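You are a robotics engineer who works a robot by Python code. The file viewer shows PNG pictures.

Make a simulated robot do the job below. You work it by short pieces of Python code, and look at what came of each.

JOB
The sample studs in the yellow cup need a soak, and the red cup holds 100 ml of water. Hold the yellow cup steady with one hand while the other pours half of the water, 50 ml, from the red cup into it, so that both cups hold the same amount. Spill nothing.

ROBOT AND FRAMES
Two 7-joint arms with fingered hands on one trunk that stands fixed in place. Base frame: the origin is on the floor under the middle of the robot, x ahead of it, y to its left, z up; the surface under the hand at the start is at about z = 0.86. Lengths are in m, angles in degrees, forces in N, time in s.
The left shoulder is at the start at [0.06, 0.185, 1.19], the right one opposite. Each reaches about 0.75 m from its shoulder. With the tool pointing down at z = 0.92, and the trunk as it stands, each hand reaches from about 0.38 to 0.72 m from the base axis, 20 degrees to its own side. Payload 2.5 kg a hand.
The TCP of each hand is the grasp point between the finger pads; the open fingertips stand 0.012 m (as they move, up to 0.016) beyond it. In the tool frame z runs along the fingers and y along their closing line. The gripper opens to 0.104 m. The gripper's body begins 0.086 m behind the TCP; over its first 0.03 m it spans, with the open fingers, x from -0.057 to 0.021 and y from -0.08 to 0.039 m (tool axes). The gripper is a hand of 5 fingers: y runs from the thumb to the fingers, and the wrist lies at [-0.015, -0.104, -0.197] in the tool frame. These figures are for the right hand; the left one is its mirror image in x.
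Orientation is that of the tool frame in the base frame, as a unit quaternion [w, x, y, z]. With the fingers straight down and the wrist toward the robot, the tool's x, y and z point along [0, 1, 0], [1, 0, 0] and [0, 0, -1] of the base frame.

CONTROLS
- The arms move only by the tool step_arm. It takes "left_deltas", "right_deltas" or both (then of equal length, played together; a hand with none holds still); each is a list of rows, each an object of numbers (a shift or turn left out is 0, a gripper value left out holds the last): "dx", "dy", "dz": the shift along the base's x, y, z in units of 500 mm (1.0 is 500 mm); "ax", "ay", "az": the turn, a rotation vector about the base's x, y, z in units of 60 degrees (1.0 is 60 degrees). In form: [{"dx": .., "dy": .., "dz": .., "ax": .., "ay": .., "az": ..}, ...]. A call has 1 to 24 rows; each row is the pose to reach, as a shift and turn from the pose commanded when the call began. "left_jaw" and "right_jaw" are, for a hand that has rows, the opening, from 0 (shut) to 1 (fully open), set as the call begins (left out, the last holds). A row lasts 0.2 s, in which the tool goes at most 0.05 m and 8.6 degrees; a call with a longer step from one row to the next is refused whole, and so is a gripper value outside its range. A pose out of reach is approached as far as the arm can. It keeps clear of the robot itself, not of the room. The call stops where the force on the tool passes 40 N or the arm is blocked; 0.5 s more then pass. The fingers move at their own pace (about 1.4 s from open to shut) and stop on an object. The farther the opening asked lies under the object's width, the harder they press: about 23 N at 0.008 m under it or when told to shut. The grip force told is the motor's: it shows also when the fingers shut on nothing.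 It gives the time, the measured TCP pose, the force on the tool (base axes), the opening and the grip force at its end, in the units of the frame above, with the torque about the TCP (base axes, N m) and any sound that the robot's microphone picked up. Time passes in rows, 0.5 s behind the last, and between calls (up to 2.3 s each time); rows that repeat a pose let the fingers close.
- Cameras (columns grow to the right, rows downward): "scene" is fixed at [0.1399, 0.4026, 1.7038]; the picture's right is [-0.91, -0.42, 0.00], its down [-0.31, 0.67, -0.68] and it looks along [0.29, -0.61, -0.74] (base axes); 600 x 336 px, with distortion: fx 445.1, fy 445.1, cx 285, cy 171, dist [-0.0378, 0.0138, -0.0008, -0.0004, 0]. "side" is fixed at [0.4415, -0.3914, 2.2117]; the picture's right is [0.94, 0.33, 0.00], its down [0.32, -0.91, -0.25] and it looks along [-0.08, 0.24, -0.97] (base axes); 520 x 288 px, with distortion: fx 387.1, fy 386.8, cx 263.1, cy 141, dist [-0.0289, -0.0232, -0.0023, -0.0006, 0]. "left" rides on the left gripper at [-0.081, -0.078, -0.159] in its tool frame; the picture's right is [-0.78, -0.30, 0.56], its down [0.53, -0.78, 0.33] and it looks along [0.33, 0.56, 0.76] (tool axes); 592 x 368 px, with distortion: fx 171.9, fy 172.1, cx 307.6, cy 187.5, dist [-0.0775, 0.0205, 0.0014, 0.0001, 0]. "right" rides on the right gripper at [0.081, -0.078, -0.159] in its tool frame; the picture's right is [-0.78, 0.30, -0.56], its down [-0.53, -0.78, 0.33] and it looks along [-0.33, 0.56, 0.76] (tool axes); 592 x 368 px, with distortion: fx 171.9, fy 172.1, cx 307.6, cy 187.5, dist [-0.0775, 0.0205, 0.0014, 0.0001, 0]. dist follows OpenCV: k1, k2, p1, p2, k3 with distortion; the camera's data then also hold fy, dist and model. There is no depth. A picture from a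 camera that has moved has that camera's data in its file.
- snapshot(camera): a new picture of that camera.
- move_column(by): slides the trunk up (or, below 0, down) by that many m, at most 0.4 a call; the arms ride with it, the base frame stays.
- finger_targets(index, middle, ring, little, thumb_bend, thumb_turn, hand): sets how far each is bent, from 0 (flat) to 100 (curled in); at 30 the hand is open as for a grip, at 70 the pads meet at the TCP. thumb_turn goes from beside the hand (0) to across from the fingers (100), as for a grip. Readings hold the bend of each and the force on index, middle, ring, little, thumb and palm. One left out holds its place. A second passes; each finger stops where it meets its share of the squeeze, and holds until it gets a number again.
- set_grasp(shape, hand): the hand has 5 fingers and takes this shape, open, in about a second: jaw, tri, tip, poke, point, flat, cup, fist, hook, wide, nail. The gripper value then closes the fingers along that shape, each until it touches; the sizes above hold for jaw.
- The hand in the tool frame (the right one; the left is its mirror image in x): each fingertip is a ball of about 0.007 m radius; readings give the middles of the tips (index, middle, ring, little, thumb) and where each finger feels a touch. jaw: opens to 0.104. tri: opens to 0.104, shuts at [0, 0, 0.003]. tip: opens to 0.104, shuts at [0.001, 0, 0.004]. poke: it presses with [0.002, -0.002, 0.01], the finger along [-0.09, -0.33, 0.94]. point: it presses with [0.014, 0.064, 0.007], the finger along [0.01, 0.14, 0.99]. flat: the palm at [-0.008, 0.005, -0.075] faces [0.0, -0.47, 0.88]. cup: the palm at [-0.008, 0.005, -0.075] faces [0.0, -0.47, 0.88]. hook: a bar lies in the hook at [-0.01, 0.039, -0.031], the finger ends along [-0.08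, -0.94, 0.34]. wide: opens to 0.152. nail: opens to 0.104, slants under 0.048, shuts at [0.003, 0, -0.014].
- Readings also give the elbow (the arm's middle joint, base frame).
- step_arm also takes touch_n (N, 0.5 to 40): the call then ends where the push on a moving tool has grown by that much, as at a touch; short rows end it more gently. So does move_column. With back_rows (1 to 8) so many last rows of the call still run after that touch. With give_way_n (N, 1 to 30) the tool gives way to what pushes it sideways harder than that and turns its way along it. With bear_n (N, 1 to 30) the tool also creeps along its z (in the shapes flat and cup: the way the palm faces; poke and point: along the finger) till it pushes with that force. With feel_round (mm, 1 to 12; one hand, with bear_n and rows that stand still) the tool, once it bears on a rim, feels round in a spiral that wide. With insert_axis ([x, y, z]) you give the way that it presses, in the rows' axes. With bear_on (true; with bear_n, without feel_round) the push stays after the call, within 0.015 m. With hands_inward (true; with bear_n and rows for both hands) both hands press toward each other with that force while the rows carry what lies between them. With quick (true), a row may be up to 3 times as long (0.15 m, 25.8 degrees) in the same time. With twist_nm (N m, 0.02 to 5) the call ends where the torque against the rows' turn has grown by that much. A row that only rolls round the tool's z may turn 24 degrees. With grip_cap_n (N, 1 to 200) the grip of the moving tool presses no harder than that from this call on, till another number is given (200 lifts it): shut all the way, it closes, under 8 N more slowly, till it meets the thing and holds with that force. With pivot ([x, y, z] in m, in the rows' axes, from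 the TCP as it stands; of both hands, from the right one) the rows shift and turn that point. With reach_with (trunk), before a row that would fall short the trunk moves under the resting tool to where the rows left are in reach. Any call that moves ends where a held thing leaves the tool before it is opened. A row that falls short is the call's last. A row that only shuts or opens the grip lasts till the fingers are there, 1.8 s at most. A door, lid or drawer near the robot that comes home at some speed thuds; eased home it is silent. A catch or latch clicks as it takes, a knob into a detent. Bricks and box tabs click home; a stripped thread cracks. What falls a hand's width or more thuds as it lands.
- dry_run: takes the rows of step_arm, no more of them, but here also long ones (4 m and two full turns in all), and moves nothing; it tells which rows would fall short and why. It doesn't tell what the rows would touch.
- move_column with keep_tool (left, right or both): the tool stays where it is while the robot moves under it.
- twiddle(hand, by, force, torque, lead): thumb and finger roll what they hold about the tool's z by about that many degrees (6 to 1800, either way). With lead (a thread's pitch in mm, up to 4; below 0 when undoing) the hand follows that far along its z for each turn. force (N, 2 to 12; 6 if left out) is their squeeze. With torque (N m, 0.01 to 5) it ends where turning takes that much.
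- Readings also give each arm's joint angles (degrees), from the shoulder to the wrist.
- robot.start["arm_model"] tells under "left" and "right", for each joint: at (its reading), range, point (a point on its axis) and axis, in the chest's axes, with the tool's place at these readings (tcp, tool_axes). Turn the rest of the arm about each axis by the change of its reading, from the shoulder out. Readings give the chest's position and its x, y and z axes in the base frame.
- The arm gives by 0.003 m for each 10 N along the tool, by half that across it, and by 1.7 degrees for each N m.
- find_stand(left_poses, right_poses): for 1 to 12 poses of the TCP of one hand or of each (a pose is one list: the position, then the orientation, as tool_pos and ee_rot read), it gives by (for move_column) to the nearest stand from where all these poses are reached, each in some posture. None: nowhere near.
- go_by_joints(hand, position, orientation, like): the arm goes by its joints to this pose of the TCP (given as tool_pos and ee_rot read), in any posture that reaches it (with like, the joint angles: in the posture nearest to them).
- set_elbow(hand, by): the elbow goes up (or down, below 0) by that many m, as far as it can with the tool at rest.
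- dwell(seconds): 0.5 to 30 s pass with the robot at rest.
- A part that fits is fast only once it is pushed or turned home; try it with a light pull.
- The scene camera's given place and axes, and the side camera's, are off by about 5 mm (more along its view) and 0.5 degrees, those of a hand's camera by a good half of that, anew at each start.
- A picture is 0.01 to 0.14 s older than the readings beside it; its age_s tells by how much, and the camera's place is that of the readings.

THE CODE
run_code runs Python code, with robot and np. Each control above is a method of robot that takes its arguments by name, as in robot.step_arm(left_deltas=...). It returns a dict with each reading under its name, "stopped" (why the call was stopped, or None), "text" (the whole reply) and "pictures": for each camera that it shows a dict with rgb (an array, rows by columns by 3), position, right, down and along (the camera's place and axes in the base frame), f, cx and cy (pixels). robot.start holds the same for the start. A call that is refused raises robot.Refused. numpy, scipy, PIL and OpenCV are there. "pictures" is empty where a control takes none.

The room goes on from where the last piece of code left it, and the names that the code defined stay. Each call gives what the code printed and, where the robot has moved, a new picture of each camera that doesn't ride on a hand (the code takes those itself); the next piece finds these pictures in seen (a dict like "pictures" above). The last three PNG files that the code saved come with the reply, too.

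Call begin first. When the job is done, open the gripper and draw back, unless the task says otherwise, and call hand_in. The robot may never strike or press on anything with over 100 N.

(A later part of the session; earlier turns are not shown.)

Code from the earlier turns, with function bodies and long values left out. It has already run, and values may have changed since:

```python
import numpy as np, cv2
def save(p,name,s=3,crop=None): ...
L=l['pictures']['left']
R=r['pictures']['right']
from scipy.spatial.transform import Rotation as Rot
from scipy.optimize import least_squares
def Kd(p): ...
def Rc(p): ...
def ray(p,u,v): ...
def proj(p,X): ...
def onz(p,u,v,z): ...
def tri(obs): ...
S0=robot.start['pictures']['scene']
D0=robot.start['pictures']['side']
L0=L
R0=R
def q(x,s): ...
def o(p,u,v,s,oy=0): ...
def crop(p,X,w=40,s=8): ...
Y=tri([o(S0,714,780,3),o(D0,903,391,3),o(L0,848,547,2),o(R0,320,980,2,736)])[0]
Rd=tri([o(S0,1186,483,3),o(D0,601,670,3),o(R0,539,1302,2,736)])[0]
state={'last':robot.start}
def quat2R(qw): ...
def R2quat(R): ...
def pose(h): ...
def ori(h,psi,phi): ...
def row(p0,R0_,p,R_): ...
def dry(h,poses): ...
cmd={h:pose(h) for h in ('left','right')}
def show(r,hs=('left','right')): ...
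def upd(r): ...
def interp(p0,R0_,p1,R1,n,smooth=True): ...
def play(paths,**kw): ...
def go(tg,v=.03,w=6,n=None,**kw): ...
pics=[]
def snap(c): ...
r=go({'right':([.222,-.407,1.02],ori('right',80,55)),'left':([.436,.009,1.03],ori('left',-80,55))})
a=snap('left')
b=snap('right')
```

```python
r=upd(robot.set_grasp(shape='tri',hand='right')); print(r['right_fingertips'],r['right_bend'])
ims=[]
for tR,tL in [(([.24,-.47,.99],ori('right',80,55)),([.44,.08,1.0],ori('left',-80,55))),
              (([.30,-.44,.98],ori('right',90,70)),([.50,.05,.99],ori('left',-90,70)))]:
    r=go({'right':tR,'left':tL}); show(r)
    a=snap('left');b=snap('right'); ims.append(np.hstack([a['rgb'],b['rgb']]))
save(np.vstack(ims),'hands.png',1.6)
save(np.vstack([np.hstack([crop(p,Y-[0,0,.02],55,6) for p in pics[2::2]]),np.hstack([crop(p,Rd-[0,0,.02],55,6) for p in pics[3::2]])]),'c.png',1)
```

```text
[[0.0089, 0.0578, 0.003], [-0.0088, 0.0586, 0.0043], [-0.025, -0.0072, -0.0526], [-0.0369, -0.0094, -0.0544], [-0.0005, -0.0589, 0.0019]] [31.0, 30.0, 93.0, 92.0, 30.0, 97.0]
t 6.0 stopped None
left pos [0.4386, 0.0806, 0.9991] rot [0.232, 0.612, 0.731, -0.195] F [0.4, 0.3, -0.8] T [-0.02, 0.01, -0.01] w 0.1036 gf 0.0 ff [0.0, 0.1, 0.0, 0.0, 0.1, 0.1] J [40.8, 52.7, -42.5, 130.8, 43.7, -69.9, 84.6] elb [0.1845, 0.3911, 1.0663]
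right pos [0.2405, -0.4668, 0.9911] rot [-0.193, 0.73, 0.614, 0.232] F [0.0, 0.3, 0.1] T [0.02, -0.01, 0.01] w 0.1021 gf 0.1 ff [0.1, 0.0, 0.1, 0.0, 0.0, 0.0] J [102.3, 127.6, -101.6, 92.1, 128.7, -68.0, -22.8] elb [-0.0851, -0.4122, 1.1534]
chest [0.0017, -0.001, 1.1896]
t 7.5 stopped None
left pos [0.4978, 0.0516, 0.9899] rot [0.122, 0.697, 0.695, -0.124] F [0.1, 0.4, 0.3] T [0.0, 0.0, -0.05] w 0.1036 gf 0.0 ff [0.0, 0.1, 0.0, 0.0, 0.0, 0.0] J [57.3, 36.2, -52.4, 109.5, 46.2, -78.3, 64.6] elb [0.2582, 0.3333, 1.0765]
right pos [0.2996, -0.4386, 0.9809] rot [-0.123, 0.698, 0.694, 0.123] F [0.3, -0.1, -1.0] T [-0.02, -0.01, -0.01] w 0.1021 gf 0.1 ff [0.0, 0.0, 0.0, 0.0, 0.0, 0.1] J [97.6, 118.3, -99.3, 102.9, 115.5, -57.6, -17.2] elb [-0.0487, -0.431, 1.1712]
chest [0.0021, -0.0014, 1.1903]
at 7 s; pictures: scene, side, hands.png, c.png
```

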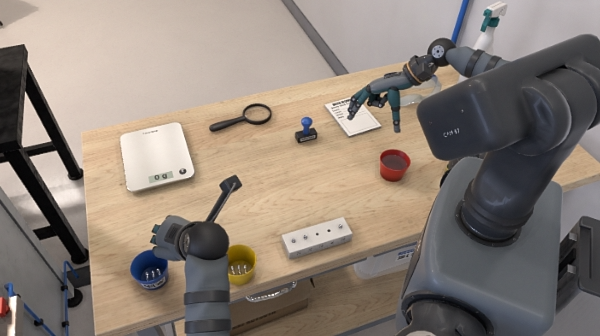

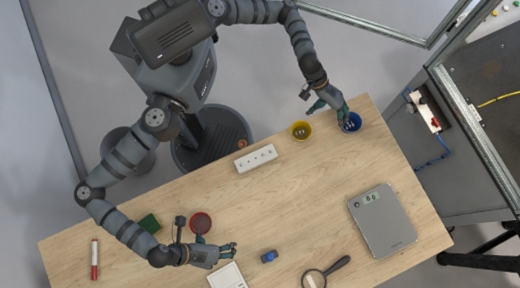

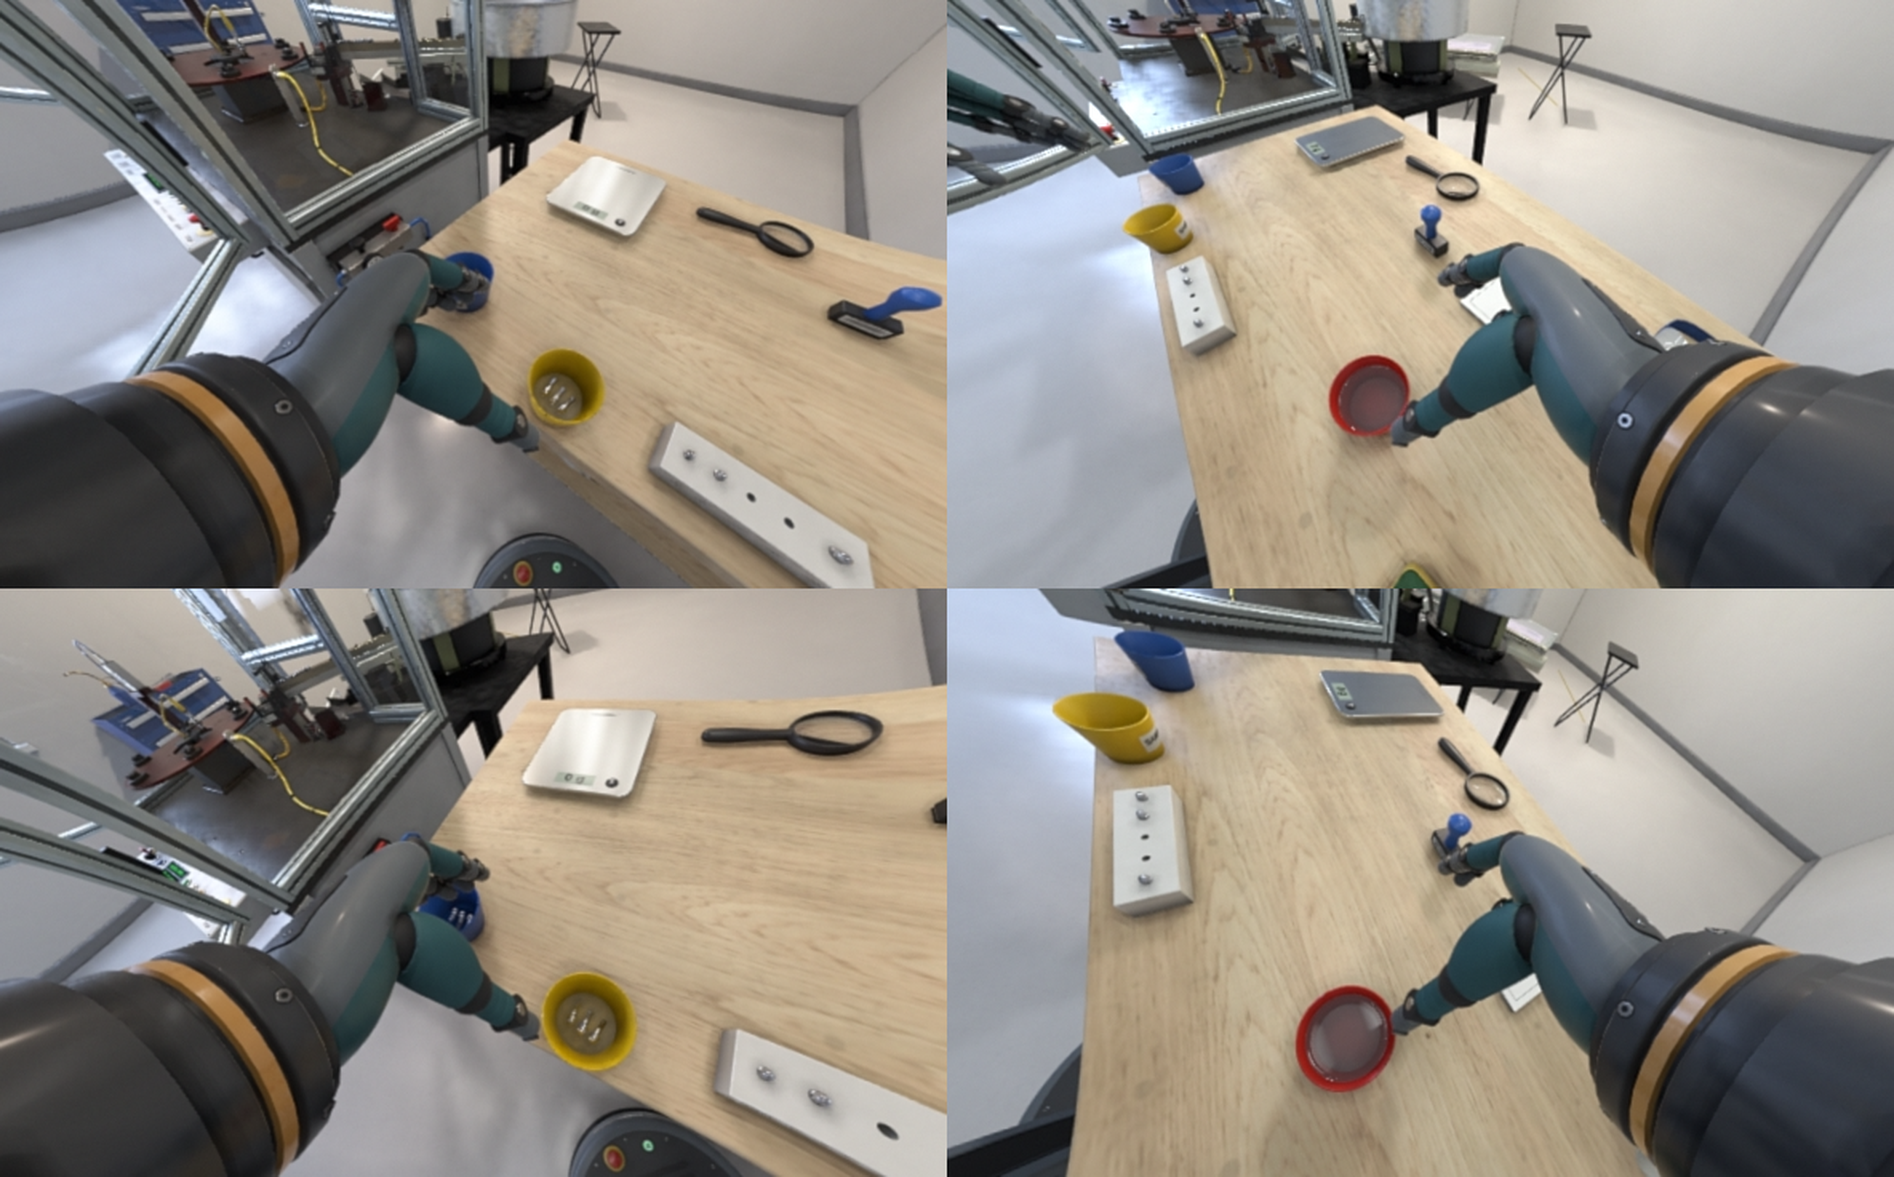

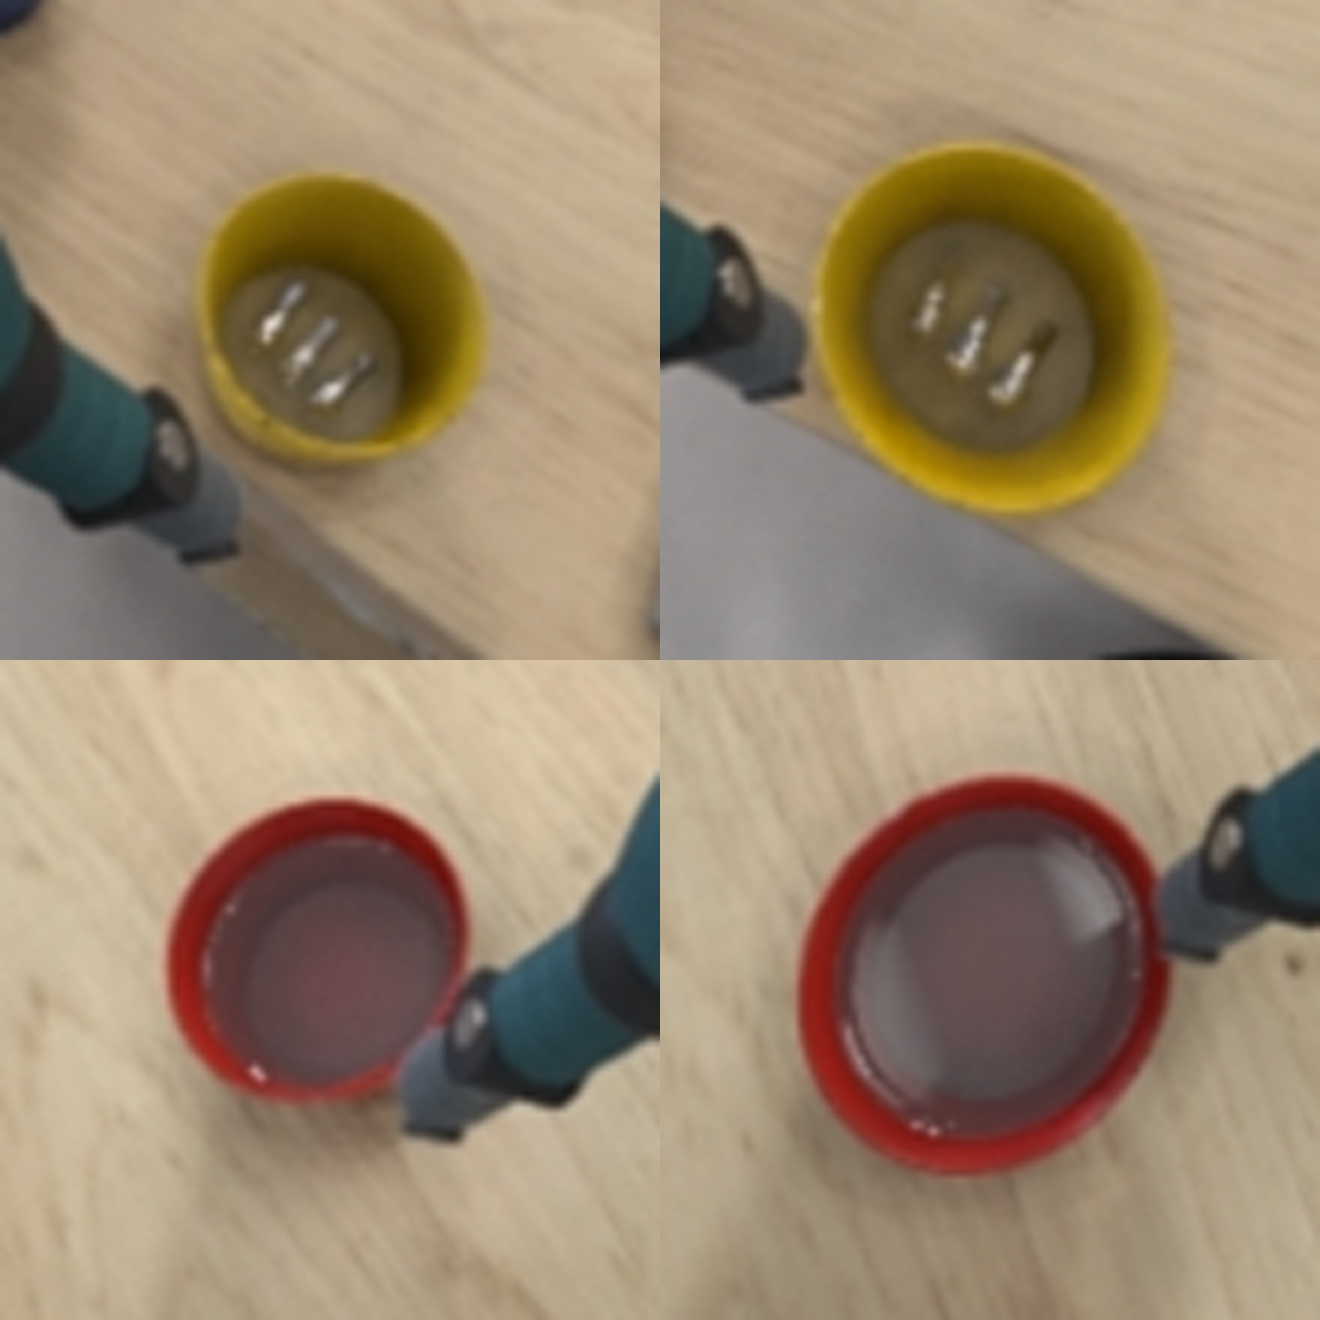

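```python
from scipy import ndimage as ndi
from scipy.spatial import ConvexHull
S0['cam']='scene';D0['cam']='side';L0['cam']='left';R0['cam']='right'
def chroma(p,col):
    a=p['rgb'].astype(float); r,g,b=a[...,0],a[...,1],a[...,2]
    if col=='red': return (r-g)/(r+g+10)
    if col=='yellow': return (g-b)/(g+b+10)
    if col=='blue': return (b-r)/(b+r+10)
def outline(p,col,X):
    c=chroma(p,col); th={'red':.27,'yellow':.36,'blue':.2}[col]
    u,v=proj(p,X)[0]
    m=(c>th)&(p['rgb'].max(2)>45); lab,n=ndi.label(m)
    yy,xx=np.mgrid[:m.shape[0],:m.shape[1]]
    rad=.04*p['f']/abs((np.array(X)-p['position'])@p['along'])
    near=lab[(np.hypot(xx-u,yy-v)<rad)&(lab>0)]
    if len(near)==0: return None
    m=lab==np.bincount(near).argmax()
    P=np.c_[xx[m],yy[m]].astype(float); H=P[ConvexHull(P).vertices]
    # resample hull
    Hc=np.vstack([H,H[:1]]); s=np.r_[0,np.cumsum(np.linalg.norm(np.diff(Hc,axis=0),axis=1))]
    t=np.linspace(0,s[-1],48,endpoint=False); Q=np.c_[np.interp(t,s,Hc[:,0]),np.interp(t,s,Hc[:,1])]
    T=np.roll(Q,-1,0)-np.roll(Q,1,0); N=np.c_[T[:,1],-T[:,0]]; N/=np.linalg.norm(N,axis=1)[:,None]
    a=p['rgb'].astype(float); ch=a[...,1] if col=='red' else (a[...,2] if col=='yellow' else a[...,0])
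    out=[]; ds=np.linspace(-2,3,26)
    for q_,n_ in zip(Q,N):
        xy=q_+ds[:,None]*n_
        pr=ndi.map_coordinates(ch,[xy[:,1],xy[:,0]],order=3)
        o_=[ndi.map_coordinates(a[...,k],[xy[-1:,1],xy[-1:,0]],order=1)[0] for k in range(3)]
        if not(o_[0]>o_[2]+12 and o_[0]>110): continue   # only against the wood
        g=np.gradient(pr); i=g.argmax()
        if 1<i<24 and g[i]>2:
            out.append(xy[i])
    return np.array(out)
CAMS=['scene','side','left','right']
corr={c:np.zeros(6) for c in CAMS}
def fix(p,c=None):
    c=corr[p['cam']] if c is None else c
    Rm=Rc(p); U,_,Vt=np.linalg.svd(Rm); Rm=U@Vt
    d=dict(p); d['position']=p['position']+Rm.T@c[:3]
    Rn=Rot.from_rotvec(c[3:]).as_matrix()@Rm
    d['right'],d['down'],d['along']=Rn; return d
ang=np.linspace(0,2*np.pi,72,endpoint=False); circ=np.c_[np.cos(ang),np.sin(ang),0*ang]
def sil_res(p,pts3,Q):
    P=proj(p,pts3); eq=ConvexHull(P).equations
    return (Q@eq[:,:2].T+eq[:,2]).max(1)
def frus(cx,cy,zb,h,rt,rb): return np.vstack([circ*rt+[cx,cy,zb+h],circ*rb+[cx,cy,zb]])
B=np.array([.5949,.099,.9087])
cen={'red':Rd,'yellow':Y,'blue':B}
obs=[]
def addobs(p,cols):
    for c in cols:
        Q=outline(p,c,cen[c]-[0,0,.015])
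        if Q is not None and len(Q)>8: obs.append((p,c,Q))
addobs(S0,['red','yellow']);addobs(D0,['red','yellow','blue']);addobs(L0,['yellow','blue']);addobs(R0,['red','yellow','blue'])
S1=dict(seen['scene']);S1['cam']='scene'
addobs(pics[1],['yellow','blue']);addobs(pics[2],['yellow']);addobs(pics[3],['red','yellow']);addobs(pics[4],['yellow']);addobs(pics[5],['red','yellow','blue'])
def fit():
    global corr,cups
    x0=np.r_[np.zeros(24),.86,Rd[:2],.048,.037,.03,Y[:2],.05,.037,.03,B[:2],.05,.037,.03,0]
    def unp(x): return {c:x[6*i:6*i+6] for i,c in enumerate(CAMS)},{c:(x[25+5*i],x[26+5*i],x[24],*x[27+5*i:30+5*i]) for i,c in enumerate(['red','yellow','blue'])}
    def f(x):
        cc,cu=unp(x); r=[]
        for p,c,Q in obs: r.append((sil_res(fix(p,cc[p['cam']]),frus(*cu[c]),Q)-x[-1])/.5)
        for c in CAMS:
            s=1 if c in('scene','side') else .6
            r.append(cc[c]/np.array([.005*s,.005*s,.007*s]+[np.radians(.5*s)]*3)*2)
        r.append([x[-1]/.05])
        return np.concatenate(r)
    s=least_squares(f,x0,loss='soft_l1',x_scale=np.r_[[.001]*40,.1])
    corr,cups=unp(s.x); print('rms',np.sqrt(np.mean(s.fun**2))*.5,'bias',s.x[-1])
    for c in CAMS: print(c,(corr[c][:3]*1000).round(1),np.degrees(corr[c][3:]).round(2))
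    for c in cups: print(c,np.round(cups[c],4))
fit()
def cropov(p,X,pts3=None,Q=None,w=45,s=4):
    pf=fix(p); u,v=proj(pf,X)[0].round().astype(int)
    a=np.pad(p['rgb'],((3*w,3*w),(3*w,3*w),(0,0)))[v+2*w:v+4*w,u+2*w:u+4*w]
    a=cv2.resize(a,None,fx=s,fy=s,interpolation=cv2.INTER_CUBIC).copy()
    tf=lambda P:((P-[u-w,v-w]+.5)*s-.5).round().astype(int)
    if pts3 is not None:
        for x in tf(proj(pf,pts3)): cv2.circle(a,tuple(map(int,x)),1,(0,255,255),-1)
    if Q is not None:
        for x in tf(Q): cv2.circle(a,tuple(map(int,x)),1,(255,0,255),-1)
    return a
def grid(t,n):
    t=list(t)
    while len(t)%n: t.append(t[0]*0)
    return np.vstack([np.hstack(t[i:i+n]) for i in range(0,len(t),n)])
save(grid([cropov(p,cen[c]-[0,0,.02],frus(*cups[c]),Q,40,4) for p,c,Q in obs],5),'c.png',1)
```

```text
rms 0.5708058226260057 bias -0.47445927420006767
scene [-1.4  1.7  2.3] [-0.08  0.17  0.12]
side [-1.  -0.6 -5.6] [-0.01  0.15  0.5 ]
left [1.  2.7 0.1] [ 0.16 -0.11  0.21]
right [ 4.7  5.9 -0.3] [-0.01  0.08 -0.02]
red [ 0.2235 -0.4118  0.855   0.0496  0.0385  0.0312]
yellow [0.435  0.0087 0.855  0.0545 0.0373 0.0288]
blue [0.5927 0.0997 0.855  0.0541 0.0381 0.0262]
at 7 s; pictures: c.png
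```

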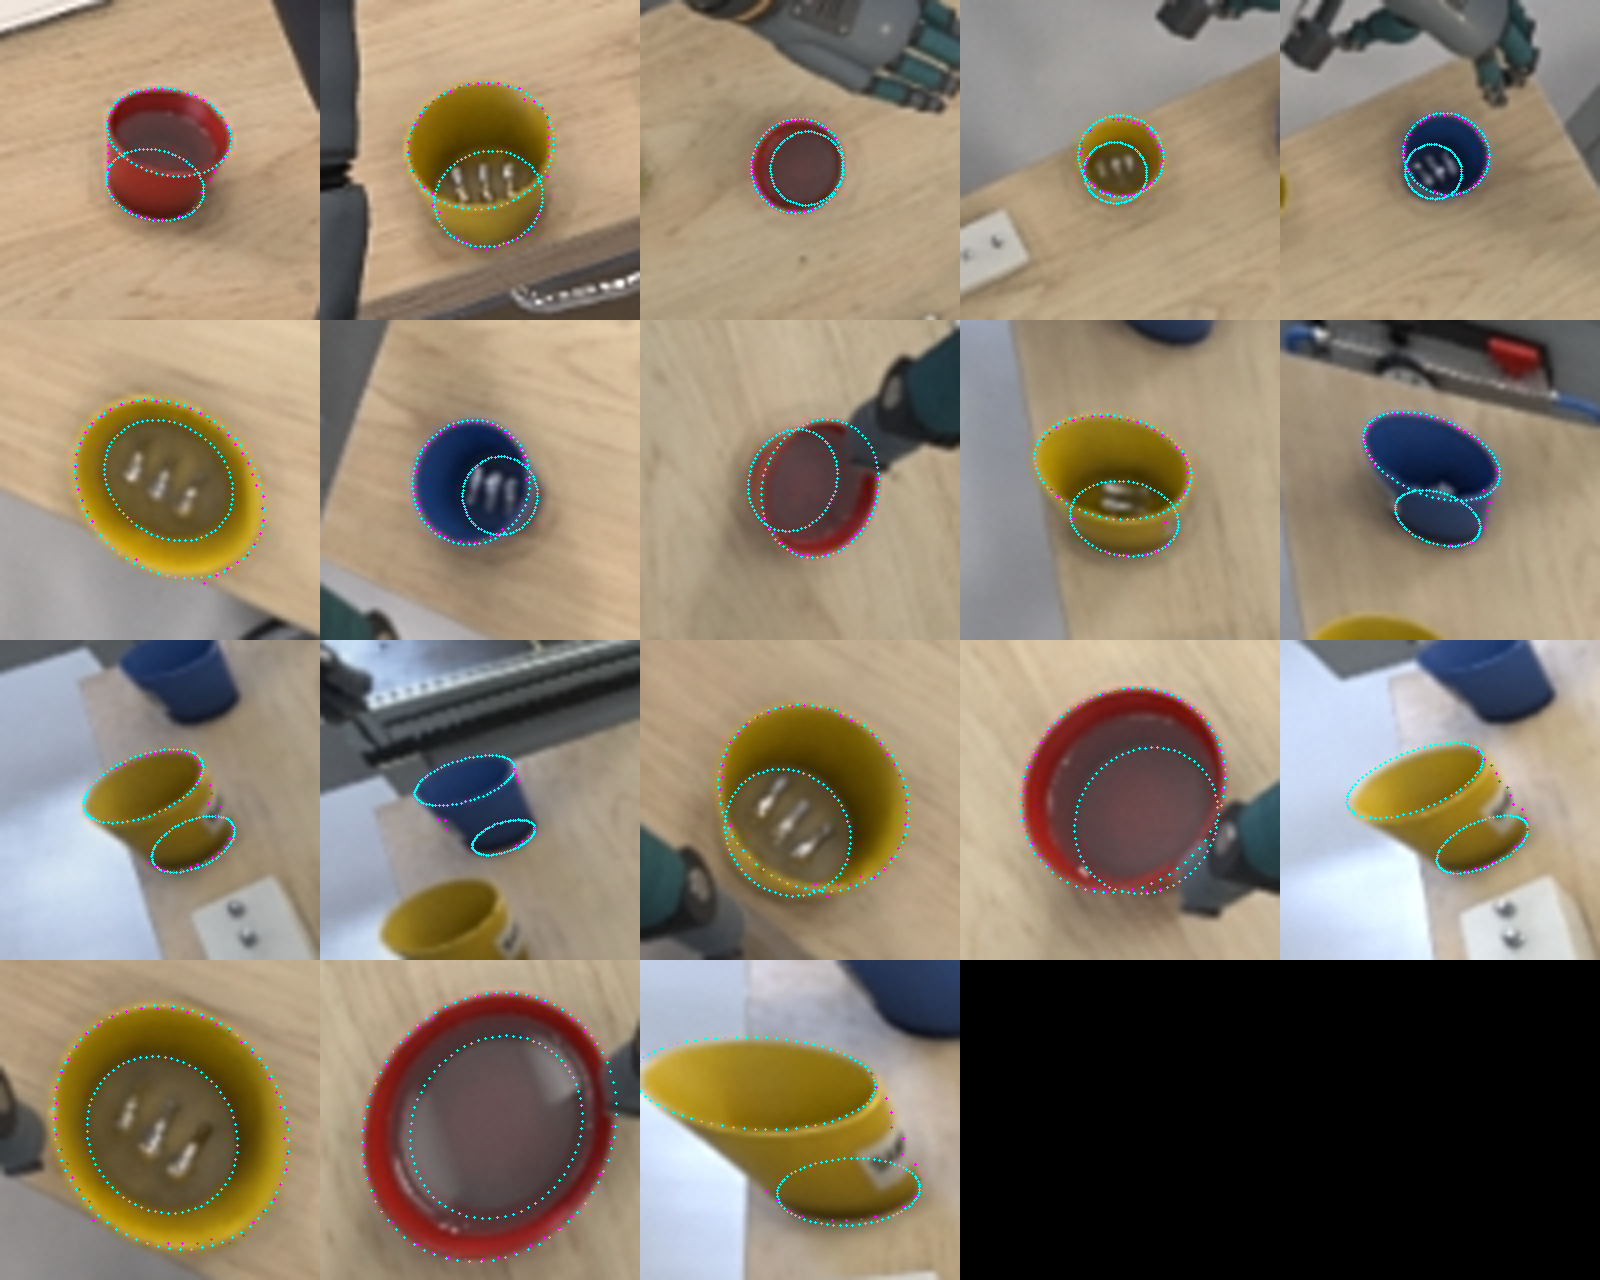

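```python
def vol_tilt(th,rt,rb,H):
    z=(np.arange(400)+.5)/400*H; r=rb+(rt-rb)*z/H
    if th<1e-6: return (np.pi*r*r).sum()*H/400*1e6
    x0=rt-(H-z)/np.tan(np.radians(th)); c=np.clip(x0/r,-1,1)
    return (r*r*(np.arccos(c)-c*np.sqrt(1-c*c))).sum()*H/400*1e6
for dims in [(.0365,.0295,.046),(.0355,.029,.045),(.037,.030,.047)]:
    print(dims,[(t,round(vol_tilt(t,*dims))) for t in (0,15,20,25,30,35,40,45,48,50,52,55,60)])
def seg(a,b,r,n=5): return [(np.array(a)+(np.array(b)-np.array(a))*t,r) for t in np.linspace(0,1,n)]
HM=seg([-.015,-.104,-.197],[-.015,-.05,-.125],.04)+seg([.005,-.04,-.11],[.005,.025,-.065],.02)+seg([-.038,-.04,-.11],[-.038,.025,-.065],.02)+seg([.081,-.078,-.165],[.081,-.078,-.165],.03,1)+seg([.081,-.085,-.17],[0,-.085,-.17],.012)+seg([0,-.035,-.09],[0,-.052,-.04],.016)+seg([0,-.052,-.04],[0,-.042,.003],.009)
for x in (.009,-.009,-.028,-.043): HM+=seg([x,.03,-.06],[x,.052,-.025],.01,3)+seg([x,.052,-.025],[x,.043,.004],.008,3)
HP=np.array([a for a,_ in HM]);HR=np.array([b for _,b in HM])
def hpts(h,p,R_): return R_.apply(HP*([-1,1,1] if h=='left' else 1))+p
def hd(psi): return np.array([np.cos(np.radians(psi)),np.sin(np.radians(psi)),0])
ZT=.856; Yc=np.array([.435,.009,ZT])
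def pourpose(psi,phi0,th,lip):
    Rt=Rot.from_rotvec(np.cross([0,0,1],hd(psi))*np.radians(th))
    off=-hd(psi)*(.037+.003)+[0,0,-.016]
    return lip+Rt.apply(off),Rt*ori('right',psi,phi0)
for phiL in (30,40):
  for psiL in (-120,-105,-90,-75,-60):
    A=hpts('left',Yc+[0,0,.036],ori('left',psiL,phiL)); s=''
    for phiR in (40,):
      for psiR in (30,45,60,75,90,105,120):
        m=1
        for th in (25,40,56):
            Bp=hpts('right',*pourpose(psiR,phiR,th,Yc+[0,0,.054+.03]-hd(psiR)*.005))
            m=min(m,(np.linalg.norm(A[:,None]-Bp[None],axis=2)-HR[:,None]-HR[None]).min())
        s+=' %d:%3.0f'%(psiR,m*1000)
    print(phiL,psiL,s, '|',dry('left',[(Yc+[0,0,.036],ori('left',psiL,phiL))]).split('\n')[0][:100])
```

```text
(0.0365, 0.0295, 0.046) [(0, 158), (15, 119), (20, 107), (25, 94), (30, 80), (35, 66), (40, 52), (45, 40), (48, 34), (50, 31), (52, 27), (55, 22), (60, 16)]
(0.0355, 0.029, 0.045) [(0, 148), (15, 112), (20, 100), (25, 88), (30, 76), (35, 62), (40, 49), (45, 38), (48, 33), (50, 29), (52, 26), (55, 21), (60, 15)]
(0.037, 0.03, 0.047) [(0, 166), (15, 126), (20, 113), (25, 99), (30, 85), (35, 70), (40, 56), (45, 43), (48, 37), (50, 33), (52, 29), (55, 24), (60, 17)]
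30 -120  30: 26 45: 22 60: 28 75: 32 90: 24 105: 16 120: 11 | every row is in reach
30 -105  30: 23 45: 26 60: 22 75: 28 90: 32 105: 24 120: 16 | every row is in reach
30 -90  30: 11 45: 23 60: 26 75: 22 90: 28 105: 32 120: 24 | every row is in reach
30 -75  30:  4 45: 11 60: 23 75: 26 90: 22 105: 28 120: 32 | every row is in reach
30 -60  30:-10 45:  4 60: 11 75: 23 90: 26 105: 22 120: 28 | every row is in reach
40 -120  30: 13 45:  2 60:  2 75: 13 90: 19 105: 12 120:  5 | every row is in reach
40 -105  30:  5 45: 13 60:  2 75:  2 90: 13 105: 19 120: 12 | every row is in reach
40 -90  30: -8 45:  5 60: 13 75:  2 90:  2 105: 13 120: 19 | every row is in reach
40 -75  30:-19 45: -8 60:  5 75: 13 90:  2 105:  2 120: 13 | every row is in reach
40 -60  30:-42 45:-19 60: -8 75:  5 90: 13 105:  2 120:  2 | every row is in reach
at 7 s; pictures: scene, side
```

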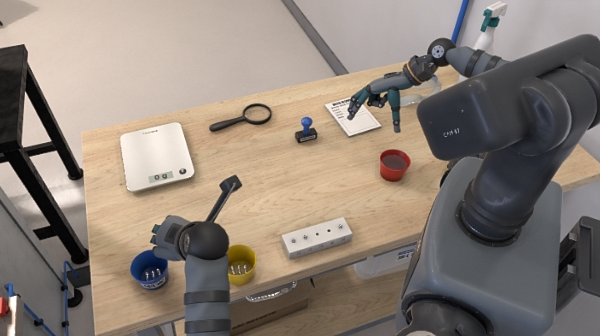

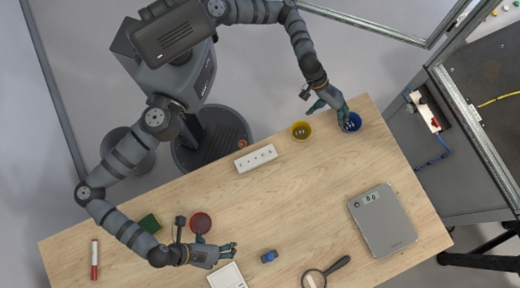

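```python
r=upd(robot.finger_targets(hand='right',ring=20,little=15)); print(r['right_fingertips'],r['right_bend'],r['right_shape'])
r=go({'right':([.37,-.33,.98],ori('right',90,90))}); 
r=go({'right':([.37,-.33,.89],ori('right',90,90))}); show(r,['right'])
for k in range(3):
    r=upd(robot.dwell(seconds=10)); print(r['text'][:900] if k==0 else '',{k:v for k,v in r.items() if 'ft' in k and ('force' in k or 'torque' in k) and 'grip' not in k and 'finger' not in k})
p0,Rr=cmd['right']
r=play({'right':[(p0-[0,0,.002*i],Rr) for i in range(1,17)]},touch_n=2.5); show(r,['right'])
p,Rm=pose('right'); print((Rm.apply(r['right_fingertips'])+p).round(4))
a=snap('right')
```

```text
[[0.0089, 0.0578, 0.003], [-0.0088, 0.0586, 0.0043], [-0.0261, -0.0008, -0.034], [-0.0373, -0.0033, -0.0427], [-0.0001, -0.0602, 0.0015]] [31.0, 30.0, 82.0, 84.0, 30.0, 97.0] fingers
t 12.1 stopped None
right pos [0.3699, -0.3292, 0.8865] rot [-0.002, 0.708, 0.706, 0.001] F [0.0, -0.3, 1.2] T [-0.01, -0.01, -0.02] w 0.1031 gf 0.1 ff [0.0, 0.0, 0.0, 0.0, 0.0, 0.0] J [78.4, 94.9, -104.8, 125.3, 44.0, -40.0, 52.2] elb [0.0563, -0.4561, 1.1863]
chest [0.0038, -0.0021, 1.1909]
time: 22.1
left_tool_pos: [0.4983, 0.0521, 0.9897]
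left_ee_rot: [0.123, 0.697, 0.696, -0.124]
left_ft_force: [-0.5, 0.3, -0.4]
left_mean force: [-0.04, 0.1, 0.08]
left_ft_torque: [-0.03, 0.02, -0.01]
left_grip_width: 0.1036
left_grip_force: 0.0
left_shape: jaw
left_bend: [30.0, 30.0, 30.0, 30.0, 30.0, 97.0]
left_finger forces: [0.0, 0.0, 0.0, 0.1, 0.0, 0.0]
left_fingertips: [[-0.0054, 0.0584, 0.0024], [0.0121, 0.059, 0.0036], [0.0288, 0.0597, 0.0003], [0.0431, 0.0568, -0.0194], [-0.0005, -0.0594, 0.002]]
left_joint angles: [57.0, 36.3, -52.4, 109.6, 45.9, -78.1, 64.8]
left_elbow: [0.2581, 0.3317, 1.0779]
right_tool_pos: [0.3699, -0.3292, 0.8867]
right_ee_rot: [-0.002, 0.708, 0.706, 0.001]
right_ft_force: [0.4, -0.1, -0.3]
right_mean force: [0.04, 0.06, 0.05]
right_ft_torque: [-0.04, 0.0, 0.0]
right_grip_width: 0.1028
right_grip_force: 0.0
right_shape: fingers
right_bend: [31.0, 30.0, 21. {'left_ft_force': [-0.5, 0.3, -0.4], 'left_mean force': [-0.04, 0.1, 0.08], 'left_ft_torque': [-0.03, 0.02, -0.01], 'right_ft_force': [0.4, -0.1, -0.3], 'right_ft_torque': [-0.04, 0.0, 0.0]}
 {'left_ft_force': [0.1, 0.1, 0.9], 'left_mean force': [0.01, -0.01, 0.04], 'left_ft_torque': [0.0, 0.01, 0.02], 'right_ft_force': [0.6, 1.0, 1.4], 'right_ft_torque': [0.0, -0.01, -0.01]}
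 {'left_ft_force': [0.0, 0.4, 0.0], 'left_mean force': [-0.06, 0.01, -0.01], 'left_ft_torque': [0.0, 0.04, -0.02], 'right_ft_force': [0.0, -0.2, -0.4], 'right_ft_torque': [-0.01, -0.04, 0.02]}
!! right err 0.01341864374666826 0.16208130496294645 stopped in row 12 (right hand): the force on the tool changed by as much as was asked; the commanded pose now lies on the row's line, as far along as the tool got time: 45.0
left_tool_pos: [0.4983, 0.052, 0.9897]
left_ee_rot: [0.123, 0.697, 0.696, -0.124]
left_ft_force: [0.9, 0.1, -0.4]
left_ft_torque: [0.0, 0.02, -0.04]
left_grip_width: 0.1036
left_grip_force: 0.1
left_shape: jaw
left_bend: [30.0, 30.0, 30.0, 30.0, 30.0, 97.0]
left_finger forces: [0.1, 0.0, 0.0, 0.1, 0.0, 0.0]
left_fingertips: [[-0.0054, 0.0584, 0.0024], [0.0121, 0.059, 0.0036], [0.0288, 0
t 45.0 stopped stopped in row 12 (right hand): the force on the tool changed by as much as was asked; the commanded pose now lies on the row's line, as far along as the tool got
right pos [0.3699, -0.3293, 0.8714] rot [-0.001, 0.707, 0.707, 0.001] F [-0.9, 0.0, -0.2] T [-0.01, -0.02, 0.0] w 0.1028 gf 0.4 ff [0.0, 0.3, 0.1, 0.1, 0.0, 0.0] J [76.3, 93.1, -106.7, 123.6, 38.7, -37.6, 56.7] elb [0.0639, -0.4525, 1.1841]
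chest [0.0038, -0.002, 1.1909]
[[ 0.4277 -0.3204  0.8684]
 [ 0.4285 -0.3381  0.8671]
 [ 0.4434 -0.3579  0.8758]
 [ 0.4378 -0.3781  0.8983]
 [ 0.3112 -0.3299  0.8692]]
at 45 s; pictures: scene, side
```

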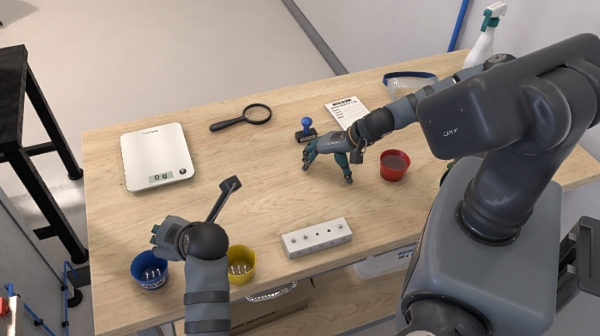

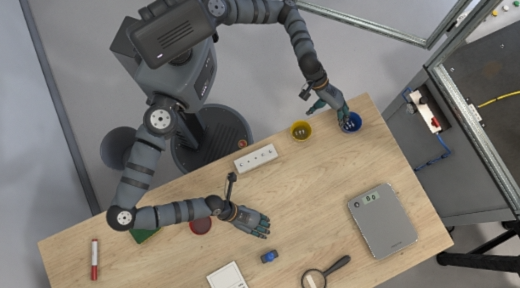

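```python
def settle(tg,**kw):
    for h in tg: cmd[h]=pose(h)
    return go(tg,**kw)
cmd['right']=pose('right');cmd['left']=pose('left')
r=go({'right':([.37,-.33,.97],ori('right',90,90))})
views=[]
for tR,tL in [(([.33,-.44,.96],ori('right',110,60)),([.47,.12,.98],ori('left',-95,35))),
              (([.27,-.50,.96],ori('right',95,40)),([.45,.09,.95],ori('left',-85,30)))]:
    r=go({'right':tR,'left':tL}); r=upd(robot.dwell(seconds=.5)); show(r)
    a=snap('left');b=snap('right'); views+= [a,b]
    addobs(a,['yellow']);addobs(b,['red','yellow'])
def fit(zt=.86):
    global corr,cups
    x0=np.r_[np.zeros(24),.86,Rd[:2],.048,.037,.03,Y[:2],.05,.037,.03,B[:2],.05,.037,.03,0]
    def unp(x): return {c:x[6*i:6*i+6] for i,c in enumerate(CAMS)},{c:(x[25+5*i],x[26+5*i],x[24],*x[27+5*i:30+5*i]) for i,c in enumerate(['red','yellow','blue'])}
    def f(x):
        cc,cu=unp(x); r=[]
        for p,c,Q in obs: r.append((sil_res(fix(p,cc[p['cam']]),frus(*cu[c]),Q)-x[-1])/.5)
        for c in CAMS:
            s=1 if c in('scene','side') else .6
            r.append(cc[c]/np.array([.005*s,.005*s,.007*s]+[np.radians(.5*s)]*3)*2)
        r.append([x[-1]/.05])
        if zt: r.append([(x[24]-zt)/.00002])
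        return np.concatenate(r)
    s=least_squares(f,x0,loss='soft_l1',x_scale=np.r_[[.001]*40,.1])
    corr,cups=unp(s.x); print('rms',np.sqrt(np.mean(s.fun**2))*.5,'bias',s.x[-1])
    for c in CAMS: print(c,(corr[c][:3]*1000).round(1),np.degrees(corr[c][3:]).round(2))
    for c in cups: print(c,np.round(cups[c],4))
fit(None);fit()
save(grid([p['rgb'] for p in views],2),'hands.png',1.5)
save(grid([cropov(p,cen[c]-[0,0,.02],frus(*cups[c]),Q,45,5) for p,c,Q in obs[-6:]],3),'c.png',1)
```

```text
t 49.5 stopped None
left pos [0.4701, 0.1193, 0.9794] rot [0.312, 0.653, 0.601, -0.339] F [-0.1, 0.5, -0.6] T [0.0, -0.04, 0.01] w 0.1036 gf 0.1 ff [0.0, 0.0, 0.0, 0.1, 0.0, 0.1] J [27.5, 57.4, -32.0, 104.2, 94.5, -40.4, 30.2] elb [0.1438, 0.4046, 1.0616]
right pos [0.3313, -0.4387, 0.9591] rot [-0.21, 0.554, 0.792, 0.148] F [-0.6, 0.1, 0.1] T [0.01, 0.04, 0.0] w 0.1028 gf 0.0 ff [0.0, 0.1, 0.1, 0.0, 0.0, 0.0] J [86.5, 95.9, -102.2, 71.8, 143.6, -71.3, -49.5] elb [0.0506, -0.4527, 1.1849]
chest [0.0032, -0.002, 1.1909]
!! right err 0.011685033162126652 3.4206425819775474 None time: 51.8
left_tool_pos: [0.4512, 0.0919, 0.9509]
left_ee_rot: [0.364, 0.588, 0.637, -0.339]
left_ft_force: [0.1, -0.3, 0.2]
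left_ft_torque: [-0.04, 0.03, -0.01]
left_grip_width: 0.1036
left_grip_force: 0.0
left_shape: jaw
left_bend: [30.0, 30.0, 30.0, 30.0, 30.0, 97.0]
left_finger forces: [0.1, 0.1, 0.1, 0.0, 0.1, 0.0]
left_fingertips: [[-0.0054, 0.0584, 0.0024], [0.0121, 0.059, 0.0036], [0.0288
t 52.3 stopped None
left pos [0.4512, 0.0919, 0.9509] rot [0.363, 0.589, 0.637, -0.34] F [-1.2, 0.3, 0.0] T [0.0, -0.03, -0.01] w 0.1036 gf 0.1 ff [0.0, 0.1, 0.1, 0.1, 0.0, 0.0] J [17.0, 57.4, -34.5, 113.6, 70.1, -25.1, 55.3] elb [0.1185, 0.4047, 1.0452]
right pos [0.2773, -0.4909, 0.9585] rot [-0.297, 0.608, 0.686, 0.267] F [-0.5, 0.7, 0.1] T [-0.04, 0.0, 0.04] w 0.1028 gf 0.1 ff [0.0, 0.1, 0.0, 0.0, 0.0, 0.0] J [114.3, 94.9, -142.9, 45.6, 164.6, -88.6, -54.5] elb [0.0605, -0.4553, 1.1716]
chest [0.0014, -0.0011, 1.1906]
rms 0.5800357207799279 bias -0.45594461290474253
scene [-1.6  1.5  0.5] [-0.12  0.11  0.15]
side [-0.9 -0.8 -4.9] [-0.04  0.19  0.39]
left [ 1.3  2.1 -0.2] [ 0.31 -0.15  0.11]
right [ 3.2  4.7 -3. ] [ 0.11 -0.13  0.04]
red [ 0.2222 -0.411   0.8567  0.0506  0.0384  0.0304]
yellow [0.4341 0.0086 0.8567 0.0539 0.0373 0.0294]
blue [0.5914 0.0993 0.8567 0.0533 0.0379 0.0267]
rms 0.6062431796568167 bias -0.31333249947572495
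scene [-1.2  1.1  0.5] [-0.13  0.13  0.21]
side [-0.7 -1.1 -5.1] [-0.04  0.22  0.44]
left [ 2.   1.8 -0.9] [ 0.33 -0.08  0.04]
right [ 3.8  4.  -3.7] [ 0.11 -0.05  0.05]
red [ 0.2225 -0.411   0.86    0.0478  0.0383  0.031 ]
yellow [0.4338 0.0085 0.86   0.0513 0.037  0.03  ]
blue [0.5904 0.0987 0.86   0.0524 0.0374 0.0264]
at 52 s; pictures: scene, side, hands.png, c.png
```

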